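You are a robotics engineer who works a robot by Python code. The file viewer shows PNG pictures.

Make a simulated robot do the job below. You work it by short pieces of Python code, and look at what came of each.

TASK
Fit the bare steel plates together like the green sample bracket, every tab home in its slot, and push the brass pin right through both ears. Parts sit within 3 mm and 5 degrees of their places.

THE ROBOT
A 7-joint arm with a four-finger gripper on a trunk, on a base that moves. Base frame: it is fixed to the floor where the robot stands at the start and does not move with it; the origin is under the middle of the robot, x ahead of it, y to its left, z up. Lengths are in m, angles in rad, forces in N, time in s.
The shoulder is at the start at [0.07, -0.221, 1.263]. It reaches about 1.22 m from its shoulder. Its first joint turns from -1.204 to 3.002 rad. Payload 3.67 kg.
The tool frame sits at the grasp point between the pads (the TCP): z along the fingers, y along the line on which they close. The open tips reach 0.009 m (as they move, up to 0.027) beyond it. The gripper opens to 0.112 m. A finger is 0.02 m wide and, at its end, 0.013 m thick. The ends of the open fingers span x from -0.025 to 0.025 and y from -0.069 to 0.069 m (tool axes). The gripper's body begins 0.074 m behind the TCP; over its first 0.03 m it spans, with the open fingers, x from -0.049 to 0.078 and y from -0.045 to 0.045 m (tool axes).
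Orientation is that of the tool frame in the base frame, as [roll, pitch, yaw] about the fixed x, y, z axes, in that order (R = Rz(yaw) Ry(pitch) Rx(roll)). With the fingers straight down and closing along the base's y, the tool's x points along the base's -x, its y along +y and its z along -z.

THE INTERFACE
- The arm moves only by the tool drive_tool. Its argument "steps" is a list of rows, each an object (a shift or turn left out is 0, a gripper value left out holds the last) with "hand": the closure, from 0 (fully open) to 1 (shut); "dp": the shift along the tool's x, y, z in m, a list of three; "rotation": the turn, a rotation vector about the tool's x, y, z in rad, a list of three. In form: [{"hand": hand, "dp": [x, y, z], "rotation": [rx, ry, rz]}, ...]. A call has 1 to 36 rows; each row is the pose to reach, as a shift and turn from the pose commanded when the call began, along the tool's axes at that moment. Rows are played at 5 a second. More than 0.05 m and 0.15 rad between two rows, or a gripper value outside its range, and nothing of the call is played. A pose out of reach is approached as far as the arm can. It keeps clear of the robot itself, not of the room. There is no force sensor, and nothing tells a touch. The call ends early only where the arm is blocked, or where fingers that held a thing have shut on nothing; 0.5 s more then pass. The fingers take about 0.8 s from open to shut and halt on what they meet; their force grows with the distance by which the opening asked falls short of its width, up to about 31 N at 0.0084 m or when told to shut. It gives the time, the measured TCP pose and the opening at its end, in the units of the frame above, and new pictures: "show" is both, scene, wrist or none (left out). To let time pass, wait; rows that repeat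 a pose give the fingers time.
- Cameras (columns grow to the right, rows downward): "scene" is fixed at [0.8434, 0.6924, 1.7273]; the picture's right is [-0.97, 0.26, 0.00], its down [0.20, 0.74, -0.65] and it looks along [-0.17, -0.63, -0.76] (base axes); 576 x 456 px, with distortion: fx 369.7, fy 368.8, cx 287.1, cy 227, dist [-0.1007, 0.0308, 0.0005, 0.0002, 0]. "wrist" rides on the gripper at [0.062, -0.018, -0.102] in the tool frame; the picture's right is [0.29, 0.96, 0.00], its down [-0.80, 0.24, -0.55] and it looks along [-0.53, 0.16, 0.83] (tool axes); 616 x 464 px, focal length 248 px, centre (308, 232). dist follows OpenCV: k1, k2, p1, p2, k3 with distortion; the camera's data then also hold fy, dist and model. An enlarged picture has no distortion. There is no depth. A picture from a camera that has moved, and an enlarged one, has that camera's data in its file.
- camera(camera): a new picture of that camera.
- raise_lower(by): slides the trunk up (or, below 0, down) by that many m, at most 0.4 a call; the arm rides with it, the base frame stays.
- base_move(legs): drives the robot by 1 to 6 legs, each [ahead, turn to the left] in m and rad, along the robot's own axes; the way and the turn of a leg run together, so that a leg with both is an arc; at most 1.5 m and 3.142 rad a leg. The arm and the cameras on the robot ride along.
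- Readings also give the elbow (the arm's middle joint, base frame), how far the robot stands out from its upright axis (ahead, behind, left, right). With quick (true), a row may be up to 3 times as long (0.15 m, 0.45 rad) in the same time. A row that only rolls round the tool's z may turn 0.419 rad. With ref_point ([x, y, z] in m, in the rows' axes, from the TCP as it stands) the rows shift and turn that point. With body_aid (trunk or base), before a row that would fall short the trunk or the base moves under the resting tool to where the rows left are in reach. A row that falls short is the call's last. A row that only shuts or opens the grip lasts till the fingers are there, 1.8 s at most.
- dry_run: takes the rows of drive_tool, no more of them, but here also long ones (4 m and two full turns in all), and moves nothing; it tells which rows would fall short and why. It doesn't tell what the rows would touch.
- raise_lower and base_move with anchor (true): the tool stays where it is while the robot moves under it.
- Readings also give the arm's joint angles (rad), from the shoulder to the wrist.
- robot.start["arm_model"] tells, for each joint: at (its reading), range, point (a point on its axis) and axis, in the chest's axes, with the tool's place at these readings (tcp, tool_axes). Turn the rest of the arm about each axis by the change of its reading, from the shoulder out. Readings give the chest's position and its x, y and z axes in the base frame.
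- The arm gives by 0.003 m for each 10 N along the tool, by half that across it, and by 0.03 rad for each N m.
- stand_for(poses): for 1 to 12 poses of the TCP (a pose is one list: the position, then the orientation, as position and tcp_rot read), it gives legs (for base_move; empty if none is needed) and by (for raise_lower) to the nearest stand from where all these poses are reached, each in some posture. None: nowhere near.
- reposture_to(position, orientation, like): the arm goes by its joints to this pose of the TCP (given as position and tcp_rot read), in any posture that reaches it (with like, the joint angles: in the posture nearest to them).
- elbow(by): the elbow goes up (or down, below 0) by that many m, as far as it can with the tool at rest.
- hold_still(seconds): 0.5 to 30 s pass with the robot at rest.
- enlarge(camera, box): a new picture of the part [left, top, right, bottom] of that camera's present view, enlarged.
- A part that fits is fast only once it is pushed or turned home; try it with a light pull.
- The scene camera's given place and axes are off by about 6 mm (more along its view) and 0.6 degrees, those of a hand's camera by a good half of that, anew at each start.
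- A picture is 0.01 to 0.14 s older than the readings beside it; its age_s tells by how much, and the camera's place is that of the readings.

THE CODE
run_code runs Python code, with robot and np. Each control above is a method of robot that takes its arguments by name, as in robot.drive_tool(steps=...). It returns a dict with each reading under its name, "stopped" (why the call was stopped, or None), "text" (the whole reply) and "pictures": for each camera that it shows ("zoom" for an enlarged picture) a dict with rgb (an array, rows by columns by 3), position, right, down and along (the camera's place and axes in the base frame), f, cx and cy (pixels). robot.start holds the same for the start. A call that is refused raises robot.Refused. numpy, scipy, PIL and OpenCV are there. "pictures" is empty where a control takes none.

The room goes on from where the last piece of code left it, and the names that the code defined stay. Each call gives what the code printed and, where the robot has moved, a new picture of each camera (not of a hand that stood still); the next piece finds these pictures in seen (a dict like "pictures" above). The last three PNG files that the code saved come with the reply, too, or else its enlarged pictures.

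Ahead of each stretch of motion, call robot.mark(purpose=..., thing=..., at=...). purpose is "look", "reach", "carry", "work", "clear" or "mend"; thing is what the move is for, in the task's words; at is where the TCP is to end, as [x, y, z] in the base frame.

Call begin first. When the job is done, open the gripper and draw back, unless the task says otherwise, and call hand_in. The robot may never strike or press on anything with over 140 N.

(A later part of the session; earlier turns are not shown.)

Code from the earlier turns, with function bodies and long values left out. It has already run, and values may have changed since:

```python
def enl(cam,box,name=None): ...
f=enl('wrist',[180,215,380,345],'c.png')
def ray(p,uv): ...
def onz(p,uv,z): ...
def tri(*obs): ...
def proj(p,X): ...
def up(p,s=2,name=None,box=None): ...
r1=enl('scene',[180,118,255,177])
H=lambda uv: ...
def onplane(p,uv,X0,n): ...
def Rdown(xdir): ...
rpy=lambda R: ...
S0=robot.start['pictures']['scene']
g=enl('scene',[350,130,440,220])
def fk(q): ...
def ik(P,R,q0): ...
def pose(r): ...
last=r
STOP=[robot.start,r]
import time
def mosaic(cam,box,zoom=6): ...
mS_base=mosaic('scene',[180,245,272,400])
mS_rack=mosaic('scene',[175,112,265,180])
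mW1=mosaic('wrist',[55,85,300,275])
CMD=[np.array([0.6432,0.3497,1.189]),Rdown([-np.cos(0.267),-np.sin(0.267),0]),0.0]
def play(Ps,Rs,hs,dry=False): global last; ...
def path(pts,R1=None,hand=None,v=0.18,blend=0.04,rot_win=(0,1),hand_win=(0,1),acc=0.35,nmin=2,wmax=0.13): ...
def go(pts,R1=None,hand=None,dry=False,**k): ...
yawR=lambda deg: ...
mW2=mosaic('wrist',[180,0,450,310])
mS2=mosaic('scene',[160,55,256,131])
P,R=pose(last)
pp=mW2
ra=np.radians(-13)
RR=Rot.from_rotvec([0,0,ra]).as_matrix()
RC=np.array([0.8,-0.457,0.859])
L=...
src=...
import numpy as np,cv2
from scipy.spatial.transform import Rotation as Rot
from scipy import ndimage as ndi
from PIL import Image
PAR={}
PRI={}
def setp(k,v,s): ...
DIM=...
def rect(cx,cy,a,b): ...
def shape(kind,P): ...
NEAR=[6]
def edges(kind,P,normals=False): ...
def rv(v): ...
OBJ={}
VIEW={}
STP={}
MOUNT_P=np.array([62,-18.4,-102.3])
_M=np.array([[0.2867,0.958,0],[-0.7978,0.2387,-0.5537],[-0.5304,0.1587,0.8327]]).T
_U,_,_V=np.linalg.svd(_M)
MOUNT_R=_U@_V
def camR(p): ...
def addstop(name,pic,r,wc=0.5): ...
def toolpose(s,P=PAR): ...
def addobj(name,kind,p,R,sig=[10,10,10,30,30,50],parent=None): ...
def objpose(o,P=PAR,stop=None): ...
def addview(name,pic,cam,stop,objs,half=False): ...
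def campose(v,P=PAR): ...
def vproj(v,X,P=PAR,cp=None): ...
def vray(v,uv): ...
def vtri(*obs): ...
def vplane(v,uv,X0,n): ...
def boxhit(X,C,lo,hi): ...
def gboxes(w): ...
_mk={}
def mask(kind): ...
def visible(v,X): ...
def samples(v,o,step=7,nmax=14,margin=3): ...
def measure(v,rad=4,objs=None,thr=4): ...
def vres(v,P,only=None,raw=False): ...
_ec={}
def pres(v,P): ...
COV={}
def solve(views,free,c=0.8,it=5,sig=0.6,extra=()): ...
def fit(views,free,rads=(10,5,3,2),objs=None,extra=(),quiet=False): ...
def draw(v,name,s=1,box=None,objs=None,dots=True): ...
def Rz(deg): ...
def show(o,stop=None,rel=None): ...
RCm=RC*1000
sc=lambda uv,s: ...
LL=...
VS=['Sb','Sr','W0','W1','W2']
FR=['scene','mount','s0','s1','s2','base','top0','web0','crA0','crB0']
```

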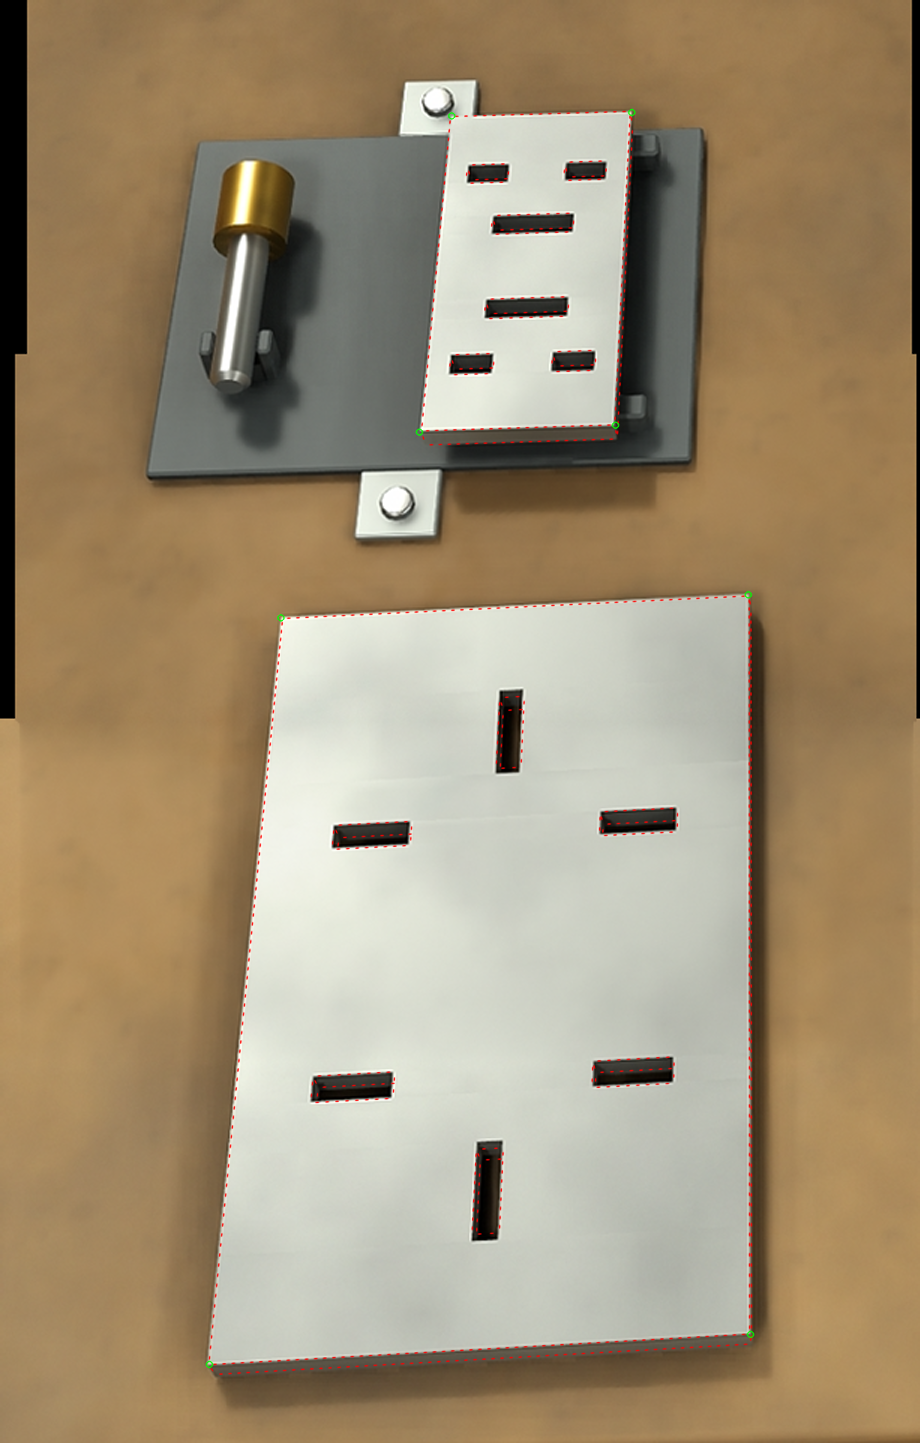

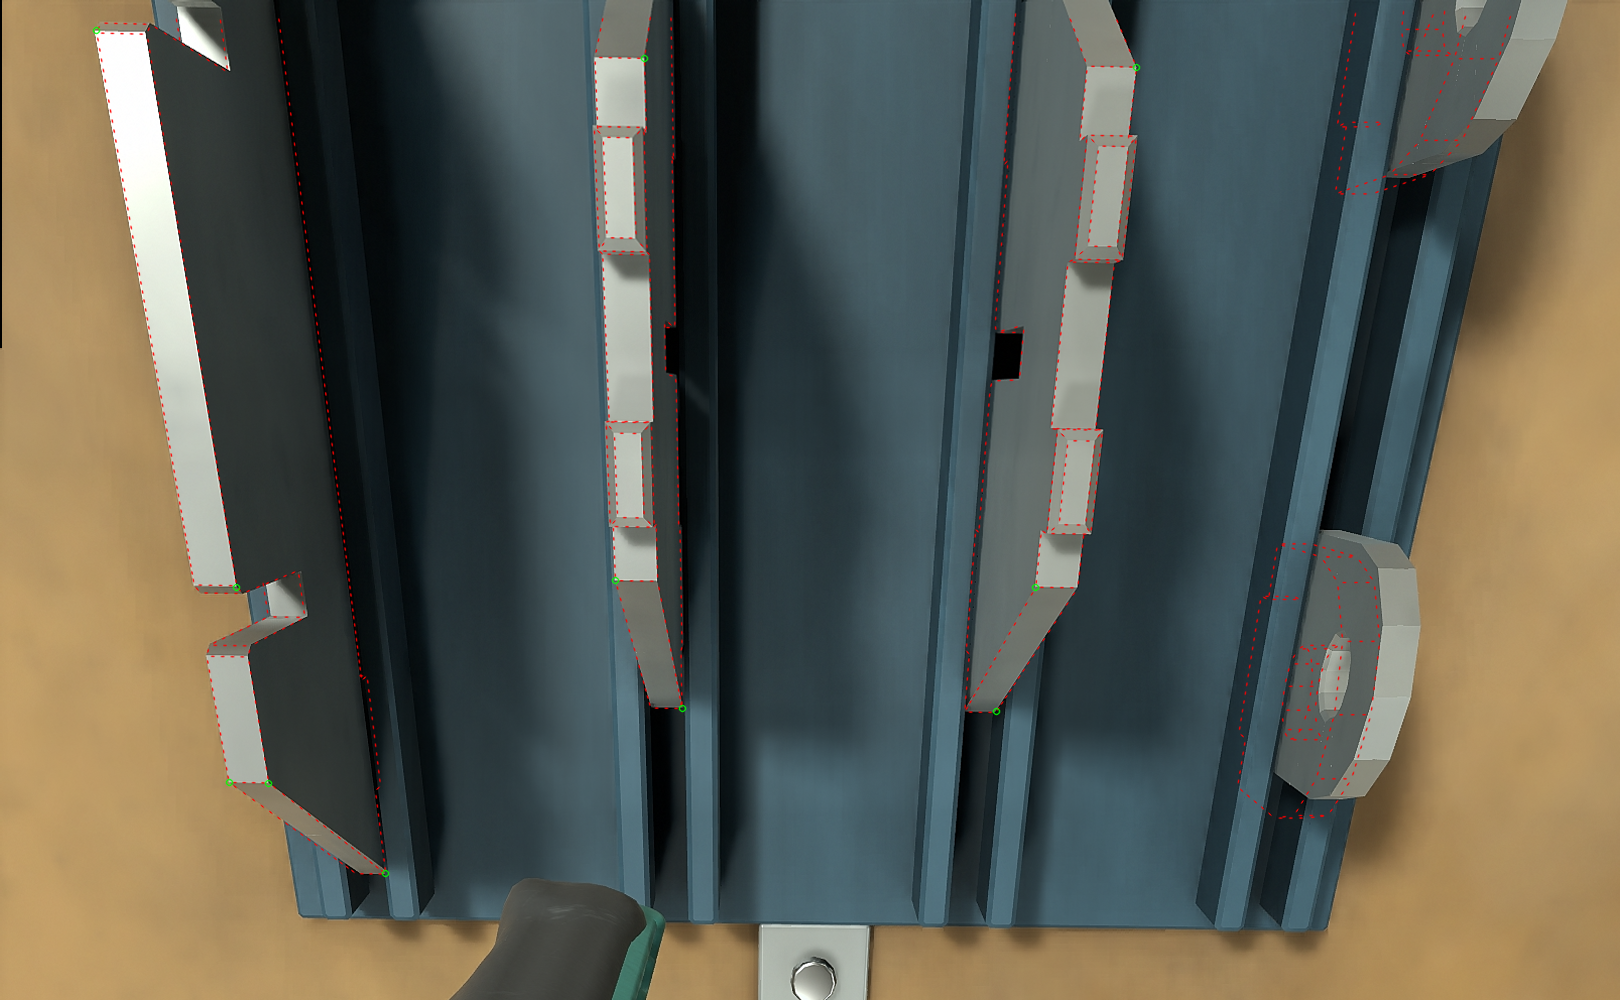

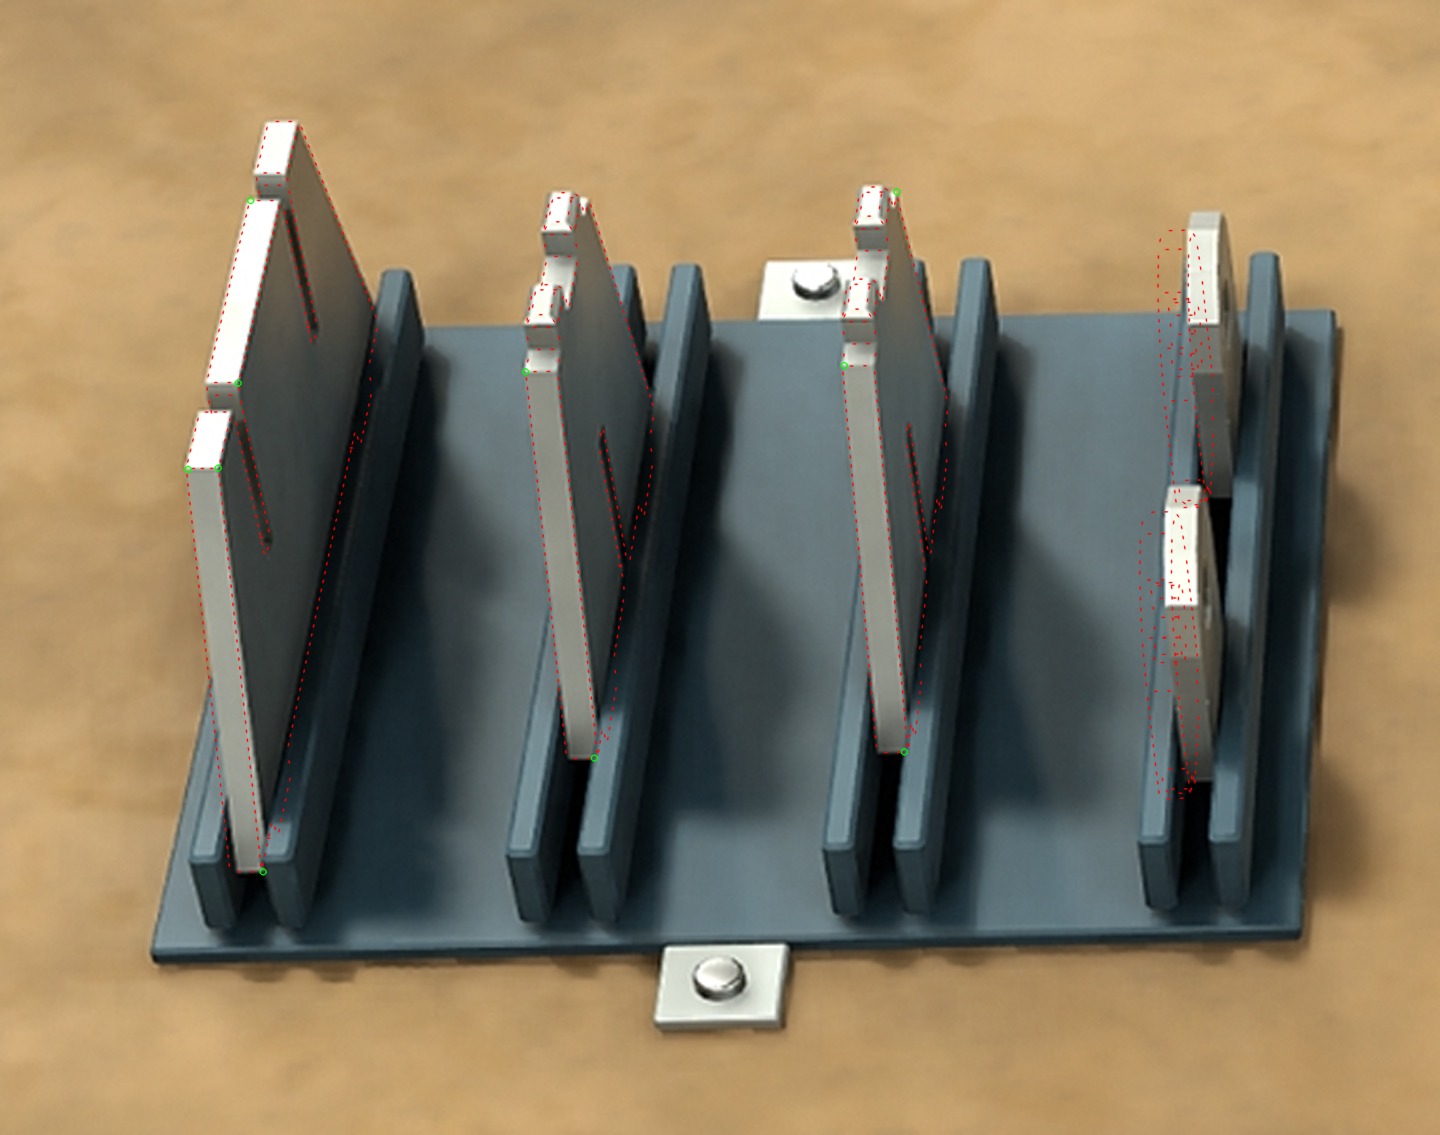

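```python
from PIL import ImageDraw
def crops(items,name,cols=3,size=420):
    ims=[]
    for p,(x,y),r_ in items:
        x0,y0=int(x-r_),int(y-r_);s=size/(2*r_)
        im=Image.fromarray(p['rgb']).crop((x0,y0,x0+2*r_,y0+2*r_)).resize((size,size),Image.BICUBIC);dr=ImageDraw.Draw(im)
        st=5 if r_<=20 else 10 if r_<=50 else 20 if r_<=110 else 50
        for gx in range((x0//st+1)*st,x0+2*r_,st):
            X=(gx-x0+.5)*s;dr.text((X-8,0),str(gx),fill=(255,255,0))
            for gy in range((y0//st+1)*st,y0+2*r_,st):
                Y=(gy-y0+.5)*s;dr.rectangle((X-1,Y-1,X,Y),fill=(255,255,0))
        for gy in range((y0//st+1)*st,y0+2*r_,st): dr.text((0,(gy-y0+.5)*s-5),str(gy),fill=(255,255,0))
        ims.append(im)
    out=Image.new('RGB',(size*min(cols,len(ims)),size*((len(ims)-1)//cols+1)))
    for i,im in enumerate(ims): out.paste(im,(size*(i%cols),size*(i//cols)))
    out.save(name)
mW2b=mosaic('wrist',[150,275,540,400])
print(mW2b['rgb'].shape)
crops([(mW2,(407,1072),100),(mW2,(1367,1337),100),(mW2b,(290,228),190),(mW2b,(2022,510),190),(mS2,(220,336),16),(mS2,(333,353),16),(mS2,(308,252),16),(g,(255,344),18),(g,(114,129),18)],'a.png')
```

```text
(753, 2339, 3)
at 9 s; pictures: a.png
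```

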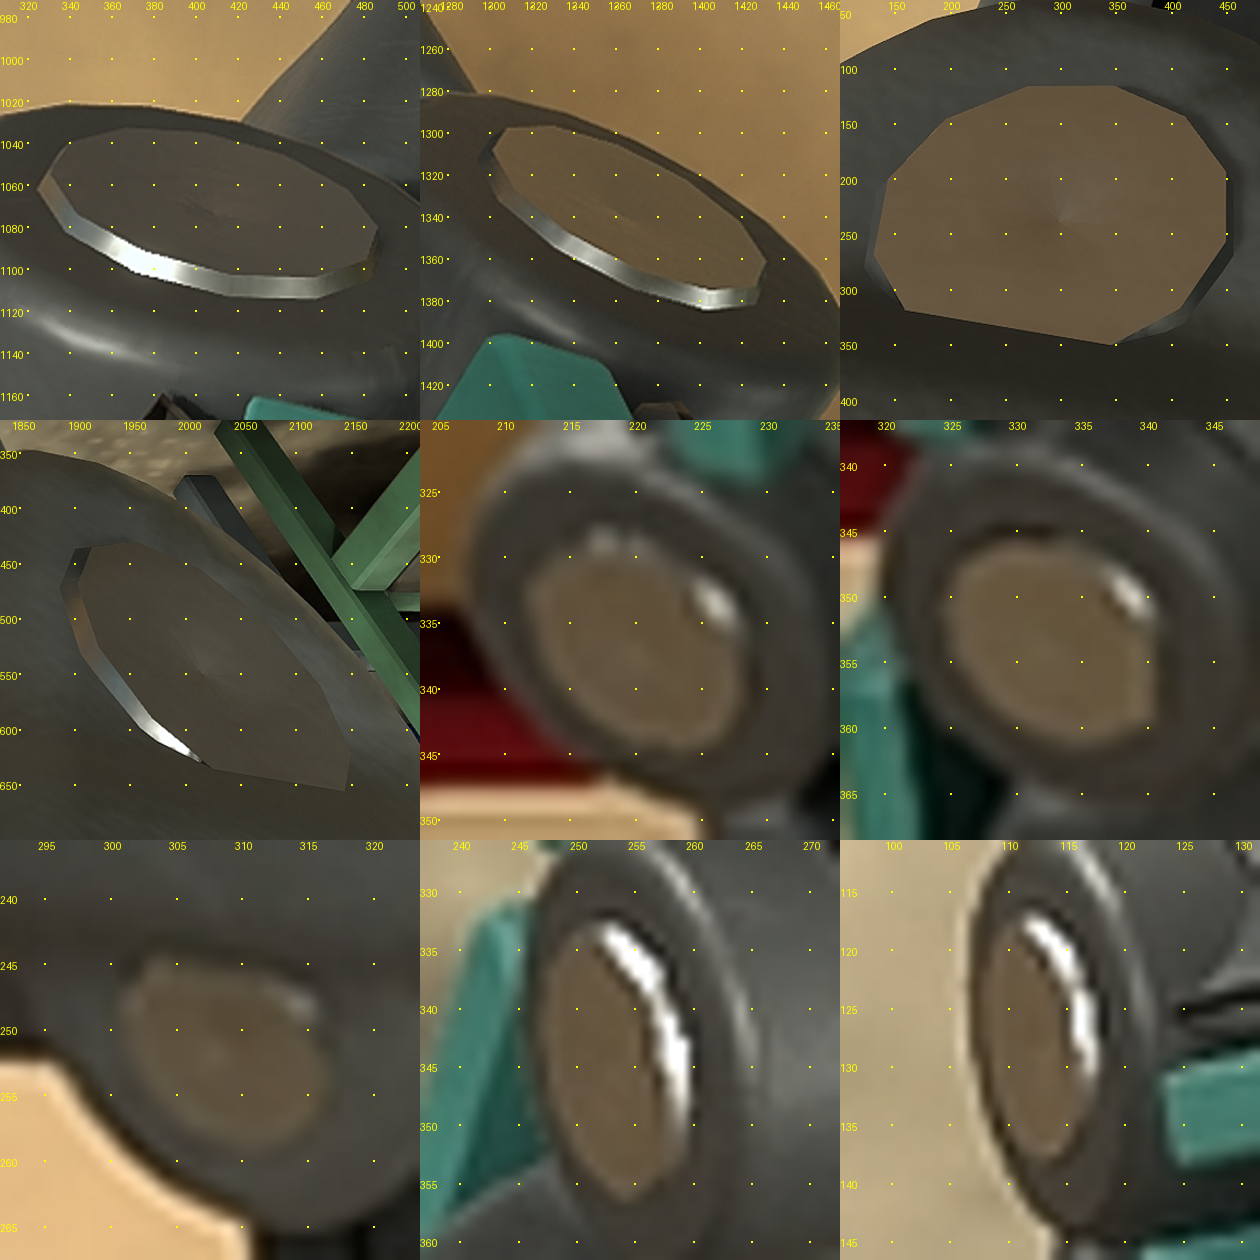

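```python
addview('W2b',mW2b,'wrist','s2',[]);addview('S2',mS2,'scene','s2',[]);addview('S0g',g,'scene','s0',[],half=True)
setp('gk',[27.5,29,-20,67,-38],5);setp('gb',[31,30,-76],5);setp('gp',[18,-13,26.8,5.2,24.8],[.7,3,.4,.3,.3])
KN=lambda sx,sy,o=0:(lambda P:np.array([sx*P['gk'][0],sy*P['gk'][1+2*o],P['gk'][2+2*o]]))
BH=lambda sx,sy:(lambda P:P['gb']*[sx,sy,1])
PD=lambda sx,io,sy,tip:(lambda P:np.array([sx*P['gp'][3+io],sy*P['gp'][0],P['gp'][1+tip]]))
A_=np.array
for v in VS: VIEW[v]['pts']=[]
o2=A_([200,800])
VIEW['W2']['pts']=[('tool',KN(1,-1),A_([408.5,1066]),1.5),('tool',KN(1,1),A_([1365,1333.5]),1.5),
('tool',PD(1,1,1,1),o2+[851,237],3),('tool',PD(1,0,1,1),o2+[773,424],3),('tool',PD(1,1,1,0),o2+[983,478],5),('tool',PD(1,0,1,0),o2+[863,703],3),('tool',PD(-1,0,1,1),o2+[736,507],3),('tool',PD(-1,1,1,1),o2+[671,658],3),('tool',PD(-1,0,1,0),o2+[815,805],5),('tool',PD(-1,1,1,0),o2+[722,969],3),('tool',PD(1,1,-1,1),o2+[465,118],3)]
VIEW['W2b']['pts']=[('tool',BH(1,-1),A_([300,234]),2),('tool',BH(1,1),A_([2012,546]),3)]
VIEW['S2']['pts']=[('tool',KN(-1,-1),A_([219.8,337]),.5),('tool',KN(-1,1),A_([332.5,353.7]),.5),('tool',BH(-1,1),A_([308.2,251.8]),.5)]
VIEW['S0g']['pts']=[('tool',KN(-1,1,1),A_([252.3,344.5]),.5),('tool',KN(-1,-1,1),A_([112,127.5]),.5)]
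VIEW['W1']['pts']=[('tool',KN(1,-1,1),A_([214,470]),2.5)]
VS=['Sb','Sr','W0','W1','W2','W2b','S2','S0g']
FR=['scene','mount','s0','s1','s2','base','top0','web0','crA0','crB0','gk','gb','gp']
def rails():
    B=[]
    for o in('web0','crA0','crB0'): B+=[(o,(-110,3.6,-8),(110,10.5,11)),(o,(-110,-10.5,-8),(110,-3.6,11))]
    return B+[('crB0',(-110,63.6,-8),(110,70.5,11)),('crB0',(-110,49.5,-8),(110,56.4,11))]
VIEW['Sr']['boxes']=VIEW['W2']['boxes']=rails()
setp('sl1',12.4,2);setp('c1',1.0,1);setp('bW',66.3,2)
p,R=objpose('crB0')
addobj('earA0','ear',p+R@[46,60,0],R,[10,10,10,30,3,30]);addobj('earB0','ear',p+R@[-46,60,0],R,[10,10,10,30,3,30])
DF=['bW','bT','su','sl1','sw','cu','cv','sl2','tL','tW','tT','tv','tl','eu','el','th','wb','wt','h','hw','slw','sld','slc','chx','chz','cb','ct','tabt','tdt','c1','c2','bL']
t0=time.time();fit(VS,FR+DF,rads=(4,3,2));print(time.time()-t0)
for v in VS: print(v,pres(v,PAR).round(1))
for k in FR[:5]+FR[-3:]: print(k,PAR[k].round(2),COV[k].round(2))
for k in FR[5:-3]: show(k)
print({k:round(PAR[k][0],2) for k in DF})
p,R=objpose('crB0')
for u in [(1361,543),(1378,568),(1382,625),(1374,696),(1354,759),(1330,795),(1309,798),(1275,772),(1320,531),(1341,630),(1326,721)]:
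    print(u,((vplane('W2',u,p+R@[0,57,0],R[:,1])-p)@R).round(1))
```

```text
Sb {'base': (193, 0.08), 'top0': (170, 0.12)}
Sr {'web0': (102, 0.08), 'crA0': (80, 0.1), 'crB0': (80, 0.12)}
W0 {'base': (16, 0.04)}
W1 {'base': (88, 0.07), 'top0': (52, 0.14)}
W2 {'web0': (182, 0.06), 'crA0': (313, 0.07), 'crB0': (280, 0.06)}
W2b {}
S2 {}
S0g {}
1.563359260559082
Sb []
Sr []
W0 []
W1 [0.1 0.1]
W2 [ 0.2  0.2  0.5 -0.1  2.3  0.2  2.  -1.  -2.5  0.5 -3.1  0.2  1.8  0.3  2.2 -0.6 -2.9  0.1 -3.1  1.4 -2.6 -0.8]
W2b [ 0.3  0.2  0.4 -0.6]
S2 [ 0.5  0.3  0.2  0.1  1.1 -1. ]
S0g [-0.1  0.2  0.  -0.2]
scene [-5.48 -0.19 -1.19  0.15  7.01  8.72] [1.17 1.11 1.27 1.17 1.17 1.02]
mount [ 0.95 -2.72 -0.66 -6.27 -1.4  -7.67] [0.24 0.13 0.62 0.95 1.22 0.99]
s0 [-0.14  0.19 -0.04  0.42  0.2   0.41] [0.37 0.38 0.38 0.97 0.88 0.94]
s1 [ 0.01 -0.2   0.06 -0.24 -0.19  0.07] [0.39 0.39 0.38 0.88 0.95 0.89]
s2 [ 0.12  0.02 -0.05  0.41  0.21 -0.35] [0.42 0.44 0.41 0.9  0.91 0.91]
gk [ 26.05  31.14 -20.71  69.   -38.55] [0.22 0.1  0.63 0.19 0.65]
gb [ 25.57  27.94 -76.52] [0.25 0.13 0.61]
gp [ 18.72 -17.6   26.94   5.13  24.54] [0.14 0.53 0.39 0.14 0.14]
base rel None [890.95 321.76 868.39] [-0.01  0.01 77.62] sd [0.54 0.69 0.94 0.95 0.88 1.05]
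top0 rel None [845.72 120.26 880.35] [-0.04 -0.03 76.33] sd [0.65 0.56 1.02 1.86 1.6  1.77]
web0 rel None [ 881.02 -477.81  870.47] [ 0.04  0.   76.27] sd [0.56 0.57 1.11 2.32 1.22 1.1 ]
crA0 rel None [ 822.69 -463.6   870.81] [ 0.12  0.06 76.24] sd [0.55 0.54 0.81 1.41 1.13 1.14]
crB0 rel None [ 764.44 -449.36  870.88] [ 0.11  0.06 76.24] sd [0.54 0.53 0.81 1.6  1.1  1.16]
{'bW': np.float64(66.03), 'bT': np.float64(9.95), 'su': np.float64(61.93), 'sl1': np.float64(12.22), 'sw': np.float64(3.21), 'cu': np.float64(33.96), 'cv': np.float64(36.02), 'sl2': np.float64(10.22), 'tL': np.float64(55.98), 'tW': np.float64(28.04), 'tT': np.float64(8.23), 'tv': np.float64(14.99), 'tl': np.float64(6.25), 'eu': np.float64(14.95), 'el': np.float64(12.27), 'th': np.float64(3.03), 'wb': np.float64(87.95), 'wt': np.float64(55.96), 'h': np.float64(70.07), 'hw': np.float64(70.35), 'slw': np.float64(3.27), 'sld': np.float64(34.97), 'slc': np.float64(35.29), 'chx': np.float64(1.19), 'chz': np.float64(2.4), 'cb': np.float64(56.02), 'ct': np.float64(28.01), 'tabt': np.float64(6.02), 'tdt': np.float64(7.0), 'c1': np.float64(1.21), 'c2': np.float64(1.21), 'bL': np.float64(99.96)}
(1361, 543) [24.9 57.  28.4]
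(1378, 568) [27.7 57.  38.6]
(1382, 625) [35.  57.  45.6]
(1374, 696) [44.9 57.  48.8]
(1354, 759) [55.  57.  46.1]
(1330, 795) [62.3 57.  38.6]
(1309, 798) [64.9 57.  28.5]
(1275, 772) [64.8 57.   7. ]
(1320, 531) [24.7 57.   6.4]
(1341, 630) [37.9 57.  27.4]
(1326, 721) [52.  57.  29.1]
at 9 s; pictures: none, as the robot has not moved
```

```python
i0=src.index('def shape');i1=src.index('NEAR=[6]')
exec(src[i0:i1].replace("tab(0,D.tabe)","tab(0,D.tabe,td=D.tdt)"))
for k,v in dict(bL=100,bW=66,bT=10,su=62,sl1=12.25,sw=3.25,cu=34,cv=36,sl2=10.25,tL=56,tW=28,tT=8,tv=15,tl=6.25,eu=15,el=12.25,th=3,wb=88,wt=56,h=70,hw=70,slw=3.25,sld=34.7,slc=35.3,chx=1.2,chz=2.4,c1=1.2,c2=1.2,cb=56,ct=28,tabt=6,tdt=7,td=9,tabw=12,tabc=10,eR=20,eh=30,er=7.2).items(): setp(k,v,1)
_ec.clear()
p,R=objpose('crB0')
addobj('earA0','ear',p+R@[44.9,60,-1.6],R,[10,10,10,30,3,30]);addobj('earB0','ear',p+R@[-45,60,-1.6],R,[10,10,10,30,3,30])
for v in('Sr','W2'): VIEW[v]['objs']+=['earA0','earB0']
VIEW['W0']['stop']='s0'
_gb=gboxes
def gboxes(w):
    B=[((-30,-45,-200),(31,45,-77)),((-51,-20,-130),(-30,20,-80)),((-55,-55,-330),(55,55,-180))]
    h=w/2;ky=h+13.2;kz=-76.5+np.sqrt(56**2-(ky-28)**2)
    for s in(-1,1):
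        L=[((-27,18,-86),(27,38,-66.5))]
        for x0,x1 in((-25.3,-4.7),(4.7,25.3)):
            L+=[((x0,h-.3,kz),(x1,h+14,kz+48.2)),((x0-1.2,ky-9.7,kz-9.7),(x1+1.2,ky+9.7,kz+9.7))]
            for k in range(5):
                y0=ky+(28-ky)*k/5;y1=ky+(28-ky)*(k+1)/5
                L.append(((x0,min(y0,y1)-13.5,kz+(-76.5-kz)*(k+1)/5),(x1,max(y0,y1)+8,kz+(-76.5-kz)*k/5)))
        for a,b in L:
            a=np.array(a)*[1,s,1];b=np.array(b)*[1,s,1];B.append((np.minimum(a,b),np.maximum(a,b)))
    return B
FR=['scene','mount','s0','s1','s2','gk','gb','gp','base','top0','web0','crA0','crB0','earA0','earB0']
fit(VS,FR+['eR','eh','er','hw','sld'],rads=(5,3,2))
for k in FR[:8]+['eR','eh','er','hw','sld']: print(k,PAR[k].round(2),COV[k].round(2))
for k in FR[8:]: show(k)
def stopinfo(s):
    p,R=toolpose(s);S=STP[s];rvv=lambda A:(Rot.from_matrix(A@R.T).as_rotvec()*1000).round(1)
    print(s,'fit',p.round(2),'cam-fit',(S['Pc']-p).round(2),rvv(S['Rc']),'read-fit',(S['Pr']-p).round(2),rvv(S['Rr']),*(('cmd-fit',(S['cmd'][0]*1000-p).round(2),rvv(S['cmd'][1])) if 'cmd' in S else ()))
STP['s2']['cmd']=[CMD[0].copy(),CMD[1].copy()]
for s in STP: stopinfo(s)
draw('W2','b.png',2,(900,0,1620,850));draw('W0','a.png',2)
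```

```text
Sb {'base': (197, 0.14), 'top0': (161, 0.15)}
Sr {'web0': (101, 0.11), 'crA0': (80, 0.13), 'crB0': (80, 0.11), 'earA0': (37, 0.14), 'earB0': (38, 0.15)}
W0 {'base': (95, 0.09), 'top0': (22, 0.06)}
W1 {'base': (177, 0.07), 'top0': (123, 0.11)}
W2 {'web0': (174, 0.18), 'crA0': (312, 0.16), 'crB0': (280, 0.17), 'earA0': (125, 0.21), 'earB0': (68, 0.21)}
W2b {}
S2 {}
S0g {}
scene [-6.13 -0.12 -1.64  0.24  7.44  8.93] [1.04 0.93 0.59 0.9  1.06 0.86]
mount [ 1.14 -2.67 -0.76 -5.97 -2.25 -7.62] [0.19 0.11 0.59 0.83 0.95 0.86]
s0 [-0.08  0.21 -0.08  0.31  0.34  0.54] [0.32 0.36 0.37 0.8  0.82 0.76]
s1 [-0.03 -0.25 -0.03 -0.01 -0.61  0.27] [0.37 0.35 0.36 0.77 0.85 0.71]
s2 [ 0.11  0.04  0.08  0.23  0.22 -0.65] [0.4  0.39 0.39 0.85 0.87 0.81]
gk [ 26.2   31.12 -20.9   68.98 -38.7 ] [0.2  0.09 0.61 0.17 0.62]
gb [ 25.79  27.89 -76.69] [0.22 0.11 0.58]
gp [ 18.78 -17.62  26.94   5.15  24.58] [0.14 0.52 0.39 0.14 0.14]
eR [20.04] [0.02]
eh [30.09] [0.24]
er [7.26] [0.05]
hw [70.23] [0.33]
sld [34.93] [0.31]
base rel None [891.35 321.77 868.44] [ 0.01  0.   77.59] sd [0.42 0.46 0.66 0.84 0.78 0.86]
top0 rel None [846.   120.3  880.53] [-0.02 -0.02 76.3 ] sd [0.44 0.39 0.66 1.48 1.32 1.33]
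web0 rel None [ 881.07 -477.82  870.67] [ 0.04 -0.02 76.25] sd [0.47 0.52 0.81 2.08 1.11 0.98]
crA0 rel None [ 822.7  -463.57  871.16] [ 0.11  0.03 76.21] sd [0.46 0.51 0.72 1.23 0.97 1.01]
crB0 rel None [ 764.5  -449.32  871.22] [ 0.08  0.05 76.23] sd [0.45 0.5  0.73 1.39 0.92 1.03]
earA0 rel None [ 716.98 -391.38  869.64] [ 0.04  0.08 76.28] sd [0.45 0.48 0.78 2.13 1.47 1.79]
earB0 rel None [ 695.55 -478.74  869.66] [ 0.07  0.05 76.22] sd [0.47 0.53 0.8  2.57 1.54 3.5 ]
s0 fit [ 501.46  195.42 1189.56] cam-fit [ 0.72 -0.7   0.63] [ 0.6  0.3 -1.3] read-fit [-0.56  0.28 -0.46] [-1.2 -1.   0.3]
s1 fit [ 643.52  349.52 1188.5 ] cam-fit [ 0.38  0.32 -0.14] [-0.5  0.3 -0.4] read-fit [-0.32  0.18  0.2 ] [ 0.6  1.  -0.1]
s2 fit [ 820.46 -388.87 1078.8 ] cam-fit [-0.45 -0.46 -0.15] [-0.  -0.8  1.6] read-fit [ 0.24  0.37 -0.  ] [-0.4  0.3 -0.3] cmd-fit [-0.46 -1.13  1.2 ] [-0.7 -0.2  1.3]
at 9 s; pictures: b.png, a.png
```

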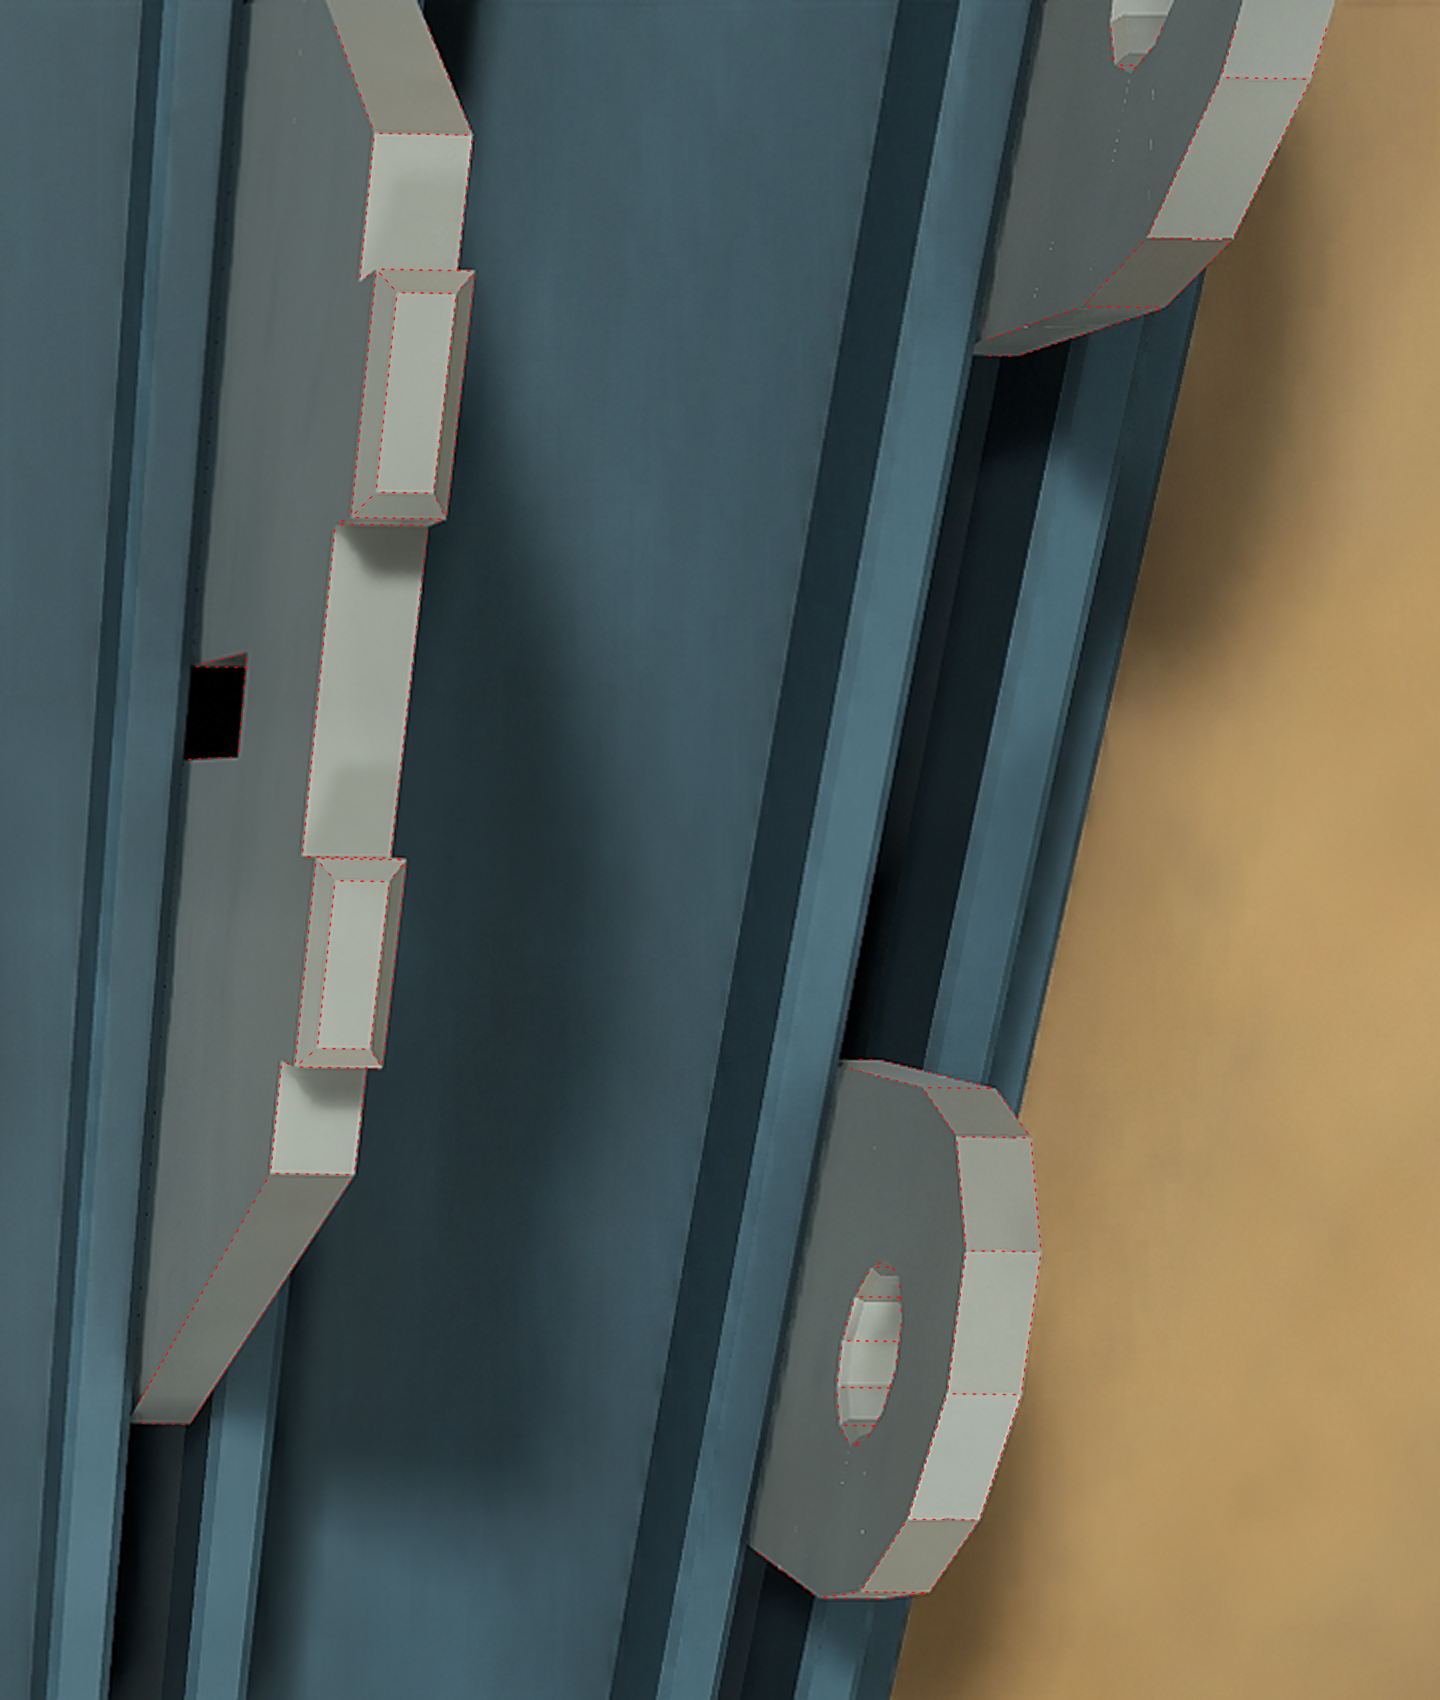

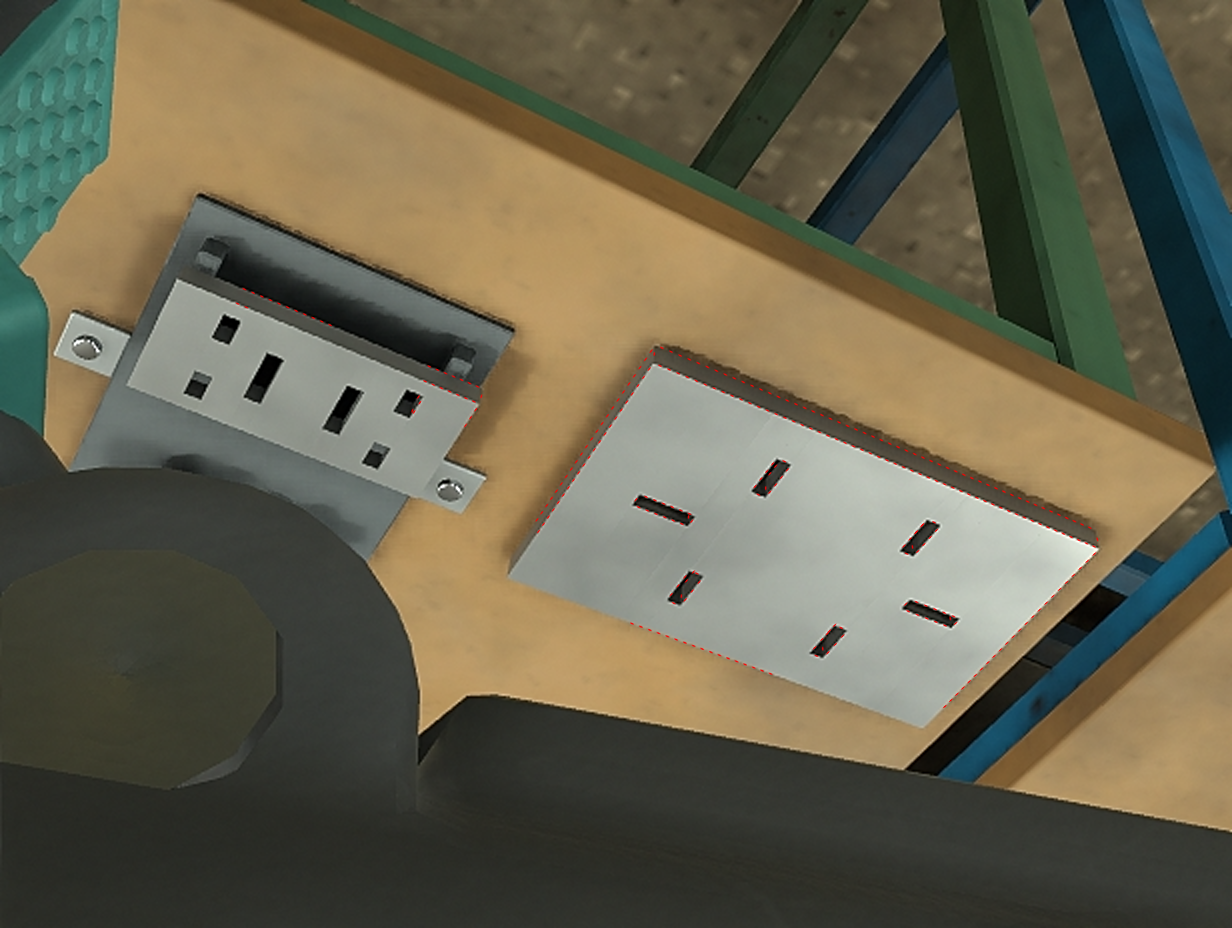

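```python
setp('eR',20,1);setp('eh',30,1);setp('hw',70,1);setp('sld',34.7,1);setp('er',7.26,1)
def sync(s,k=1.0):
    p,R=toolpose(s);CMD[0]=p/1000;CMD[1]=Rot.from_rotvec(k*Rot.from_matrix(R@CMD[1].T).as_rotvec()).as_matrix()@CMD[1]
def yawof(R): return np.degrees(np.arctan2(R[1,0],R[0,0]))
sync('s2',0.6)
p,R=objpose('web0');Rg=yawR(yawof(R)+180);G=(p+[0,0,61])/1000
robot.mark(purpose='reach',thing='long steel web plate',at=list(G))
r=go([G+[0,0,0.085],G],Rg,0.78,v=0.12,blend=0.035,rot_win=(0,0.65),hand_win=(0,0.6))
def scenebox(X,m=8):
    u=proj(S0,np.array(X)/1000);return [max(0,u[:,0].min()-m),max(0,u[:,1].min()-m),min(576,u[:,0].max()+m),min(456,u[:,1].max()+m)]
def snap(s,objs,wbox,sbox,boxes=None):
    mw=mosaic('wrist',wbox);ms=mosaic('scene',sbox)
    addstop(s,mw,last);STP[s]['cmd']=[CMD[0].copy(),CMD[1].copy()]
    addview('W'+s,mw,'wrist',s,objs);addview('S'+s,ms,'scene',s,objs)
    if boxes: VIEW['W'+s]['boxes']=VIEW['S'+s]['boxes']=boxes
    return ['W'+s,'S'+s]
vs=snap('s3',['web0','crA0','crB0','earA0','earB0'],[230,0,616,300],[165,100,261,176],rails())
fit(vs,['s3'],rads=(12,6,3,2));stopinfo('s3')
draw('Ws3','a.png',.6);draw('Ss3','b.png',2)
```

```text
rows 11 stopped None t 11.6 pos [ 0.8803 -0.4787  0.9332] err mm [-0.8 -0.9  1.5] rot err mrad [ 3.3  0.8 -4.2] w 0.0248 q [2.438, 1.775, 0.623, 1.932, -1.752, -1.541, -0.82] chest z 1.2629
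Ws3 {'web0': (173, 0.57), 'crA0': (158, 0.29), 'crB0': (231, 0.22), 'earA0': (12, 0.06), 'earB0': (123, 0.37)}
Ss3 {'web0': (51, 0.16), 'crA0': (68, 0.15), 'crB0': (68, 0.3), 'earA0': (23, 0.27), 'earB0': (24, 0.21)}
s3 fit [ 881.08 -479.02  932.93] cam-fit [-0.64  1.62 -0.05] [-1.   0.5  1.2] read-fit [-0.78  0.32  0.27] [-0.5  1.7  0.7] cmd-fit [-0.01  1.2  -1.26] [-3.8  0.9  5. ]
at 12 s; pictures: scene, wrist, a.png, b.png
```

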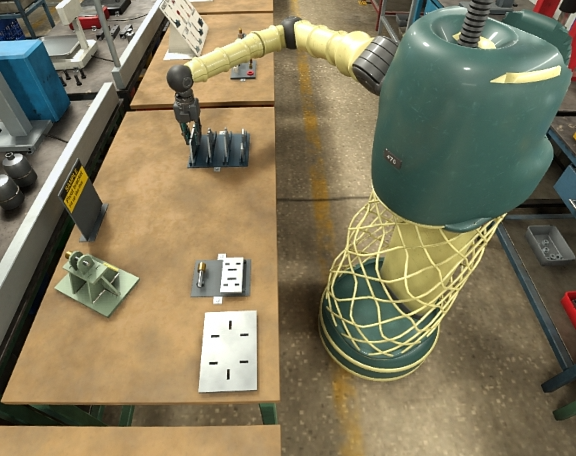

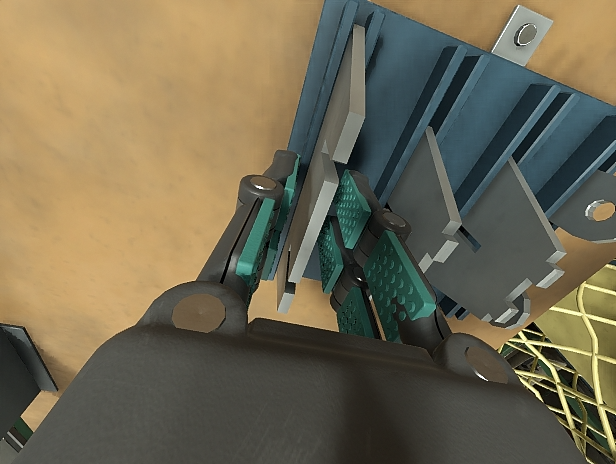

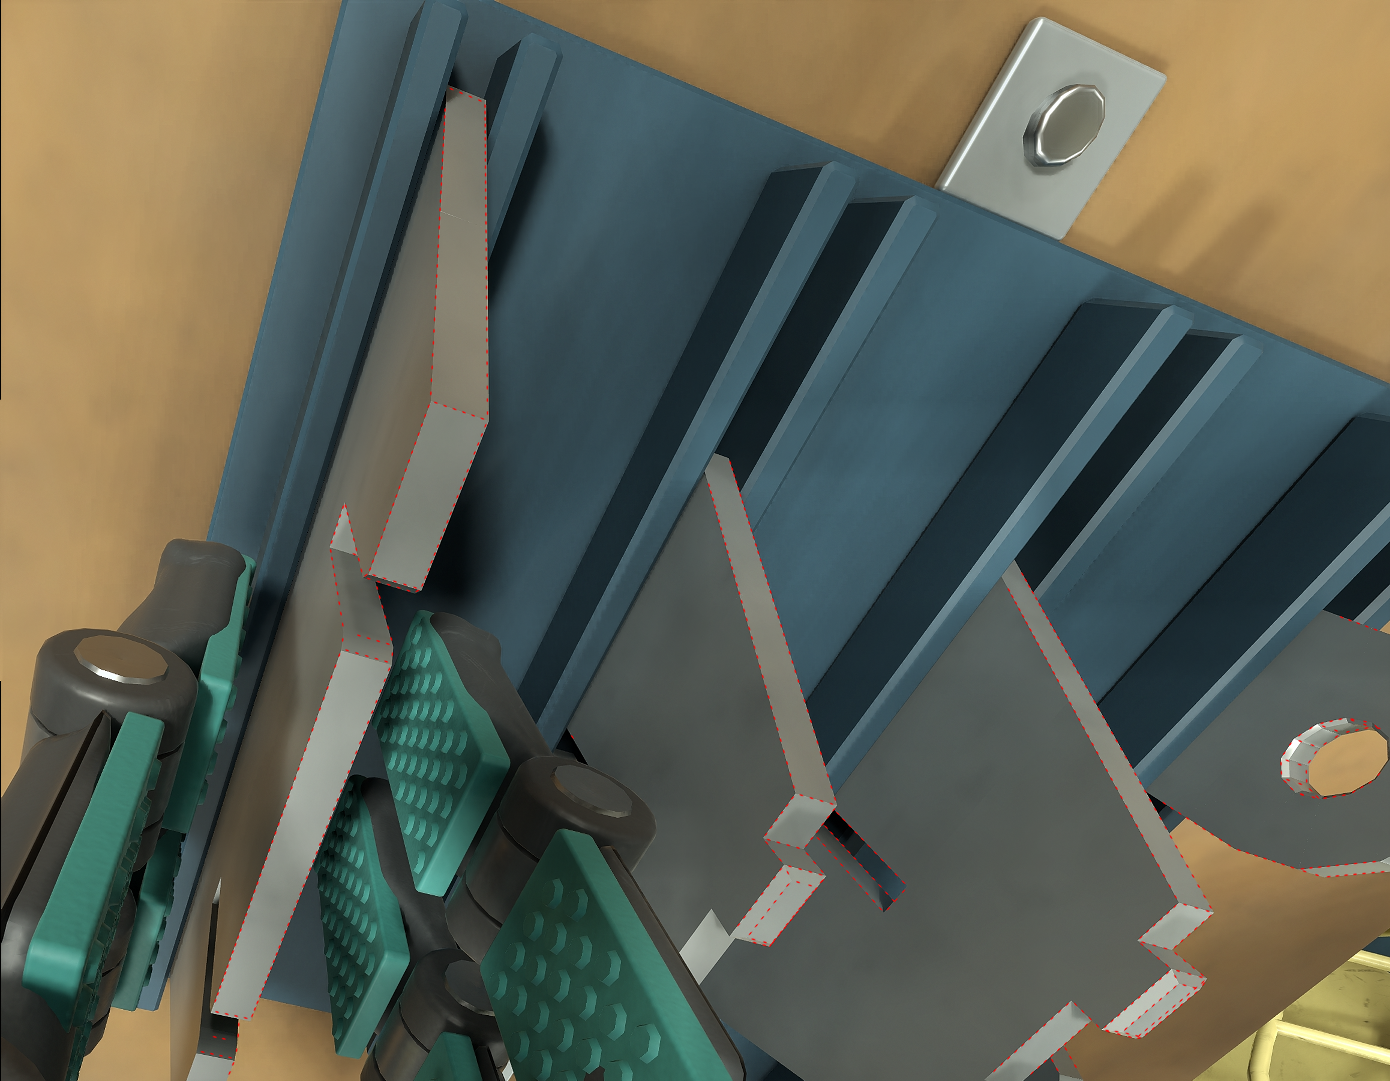

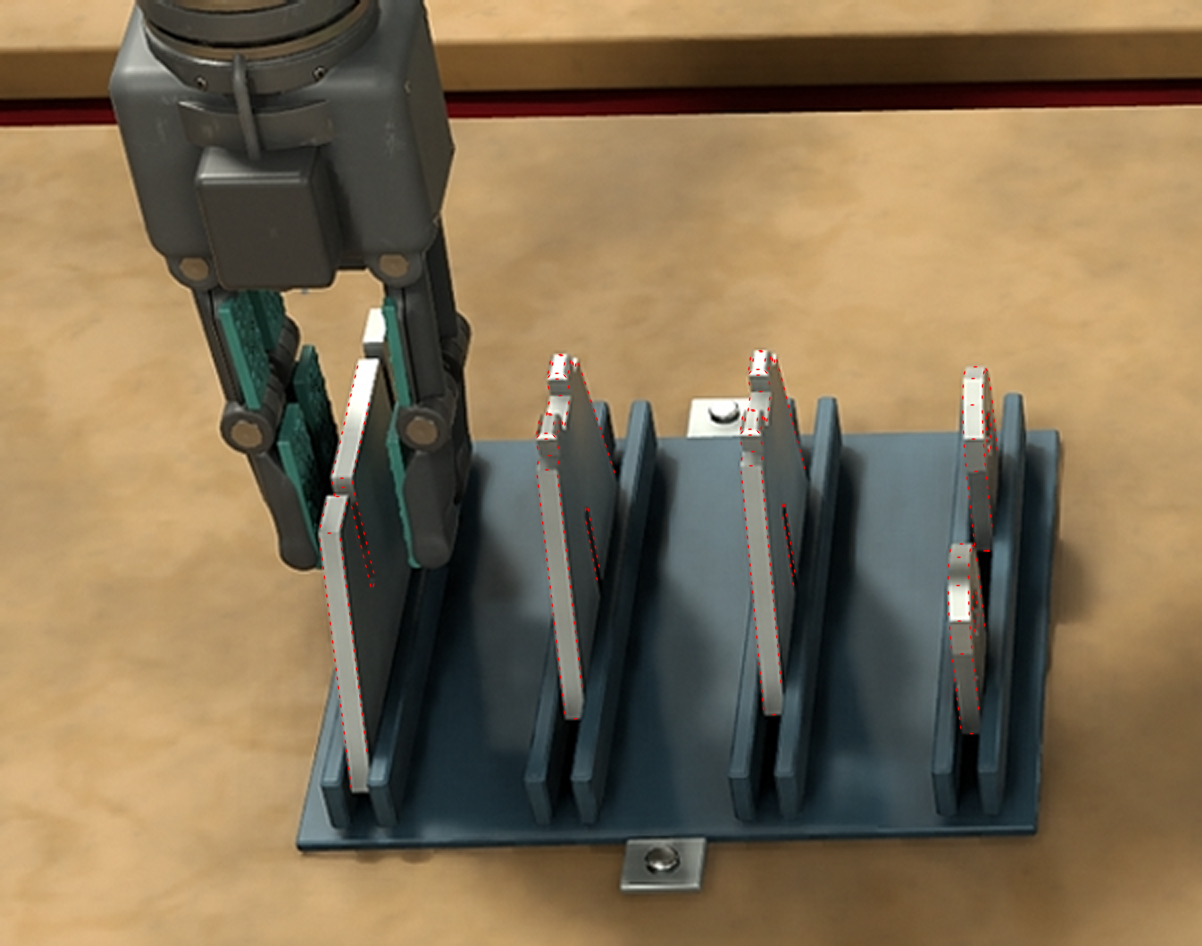

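```python
VS+=vs;FR+=['s3']
fit(VS,FR+['hw','sld'],rads=(3,2),quiet=True);print(PAR['hw'],PAR['sld'],PAR['mount'],PAR['scene'])
for k in ['base','web0','crA0','crB0','earA0','earB0']: show(k)
def intool(o,s):
    a,B=toolpose(s);p,R=objpose(o,PAR,s);p=B.T@(p-a);R=B.T@R
    print(o,'in tool',p.round(2),Rot.from_matrix(R).as_euler('xyz',degrees=True).round(2));return p,R
stopinfo('s3');hp,hR=intool('web0','s3')
def grip(h): return play([CMD[0]],[CMD[1]],[h])
r=grip(1.0)
addobj('webH0','web',hp,hR,[2,2,2,30,30,30],'tool')
vs=snap('s4',['webH0','crA0','crB0','earA0','earB0'],[230,0,616,300],[165,100,261,176],rails())
fit(vs,['s4','webH0'],rads=(16,10,6,3,2));stopinfo('s4');intool('webH0','s4');show('webH0','s4')
draw('Ws4','a.png',.6);draw('Ss4','b.png',2)
```

```text
[70.0164] [34.8463] [ 1.311  -2.6364 -0.8108 -5.9505 -3.0031 -7.2027] [-6.4996  0.0011 -1.408   0.4555  7.7955  9.2145]
base rel None [891.38 321.57 868.55] [ 0.   -0.01 77.56] sd [0.36 0.44 0.64 0.82 0.76 0.77]
web0 rel None [ 880.71 -477.42  871.42] [ 0.05  0.02 76.22] sd [0.34 0.34 0.66 1.04 0.79 0.76]
crA0 rel None [ 822.44 -463.12  871.52] [ 0.09  0.01 76.21] sd [0.34 0.34 0.64 1.02 0.8  0.81]
crB0 rel None [ 764.25 -448.87  871.59] [ 0.07  0.03 76.23] sd [0.34 0.34 0.64 1.11 0.78 0.84]
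earA0 rel None [ 716.77 -390.96  870.18] [ 0.01  0.08 76.25] sd [0.35 0.33 0.65 1.91 1.42 1.61]
earB0 rel None [ 695.36 -478.24  870.18] [ 0.02  0.02 76.19] sd [0.35 0.36 0.66 1.87 1.2  2.42]
s3 fit [ 880.68 -478.39  932.96] cam-fit [-0.24  0.98 -0.08] [-1.4 -0.6  0.8] read-fit [-0.38 -0.31  0.24] [-0.9  0.5  0.3] cmd-fit [ 0.39  0.56 -1.3 ] [-4.2 -0.3  4.5]
web0 in tool [-0.7   0.13 61.55] [179.98  -0.25 179.77]
rows 1 stopped None t 12.9 pos [ 0.8798 -0.478   0.9342] err mm [-1.3 -0.2  2.5] rot err mrad [4.3 0.6 3.8] w 0.0059 q [2.436, 1.777, 0.625, 1.923, -1.747, -1.539, -0.84] chest z 1.2643
Ws4 {'webH0': (178, 0.23), 'crA0': (187, 0.23), 'crB0': (232, 0.16), 'earA0': (19, 0.24), 'earB0': (140, 0.15)}
Ss4 {'webH0': (39, 0.14), 'crA0': (68, 0.14), 'crB0': (67, 0.2), 'earA0': (23, 0.27), 'earB0': (24, 0.23)}
s4 fit [ 880.31 -477.4   934.43] cam-fit [ 0.13 -0.26  0.22] [ 0.5 -0.9 -1.2] read-fit [-0.51 -0.6  -0.23] [-0.7 -0.5 -0.4] cmd-fit [ 0.76 -0.42 -2.76] [-4.9 -1.1 -4.2]
webH0 in tool [ 0.12 -0.07 62.76] [ 179.8    -0.2  -179.97]
webH0 rel None [ 880.28 -477.22  871.67] [-0.07 -0.06 76.46] sd [0.02 0.04 0.11 0.56 0.56 0.5 ]
at 13 s; pictures: scene, wrist, a.png, b.png
```

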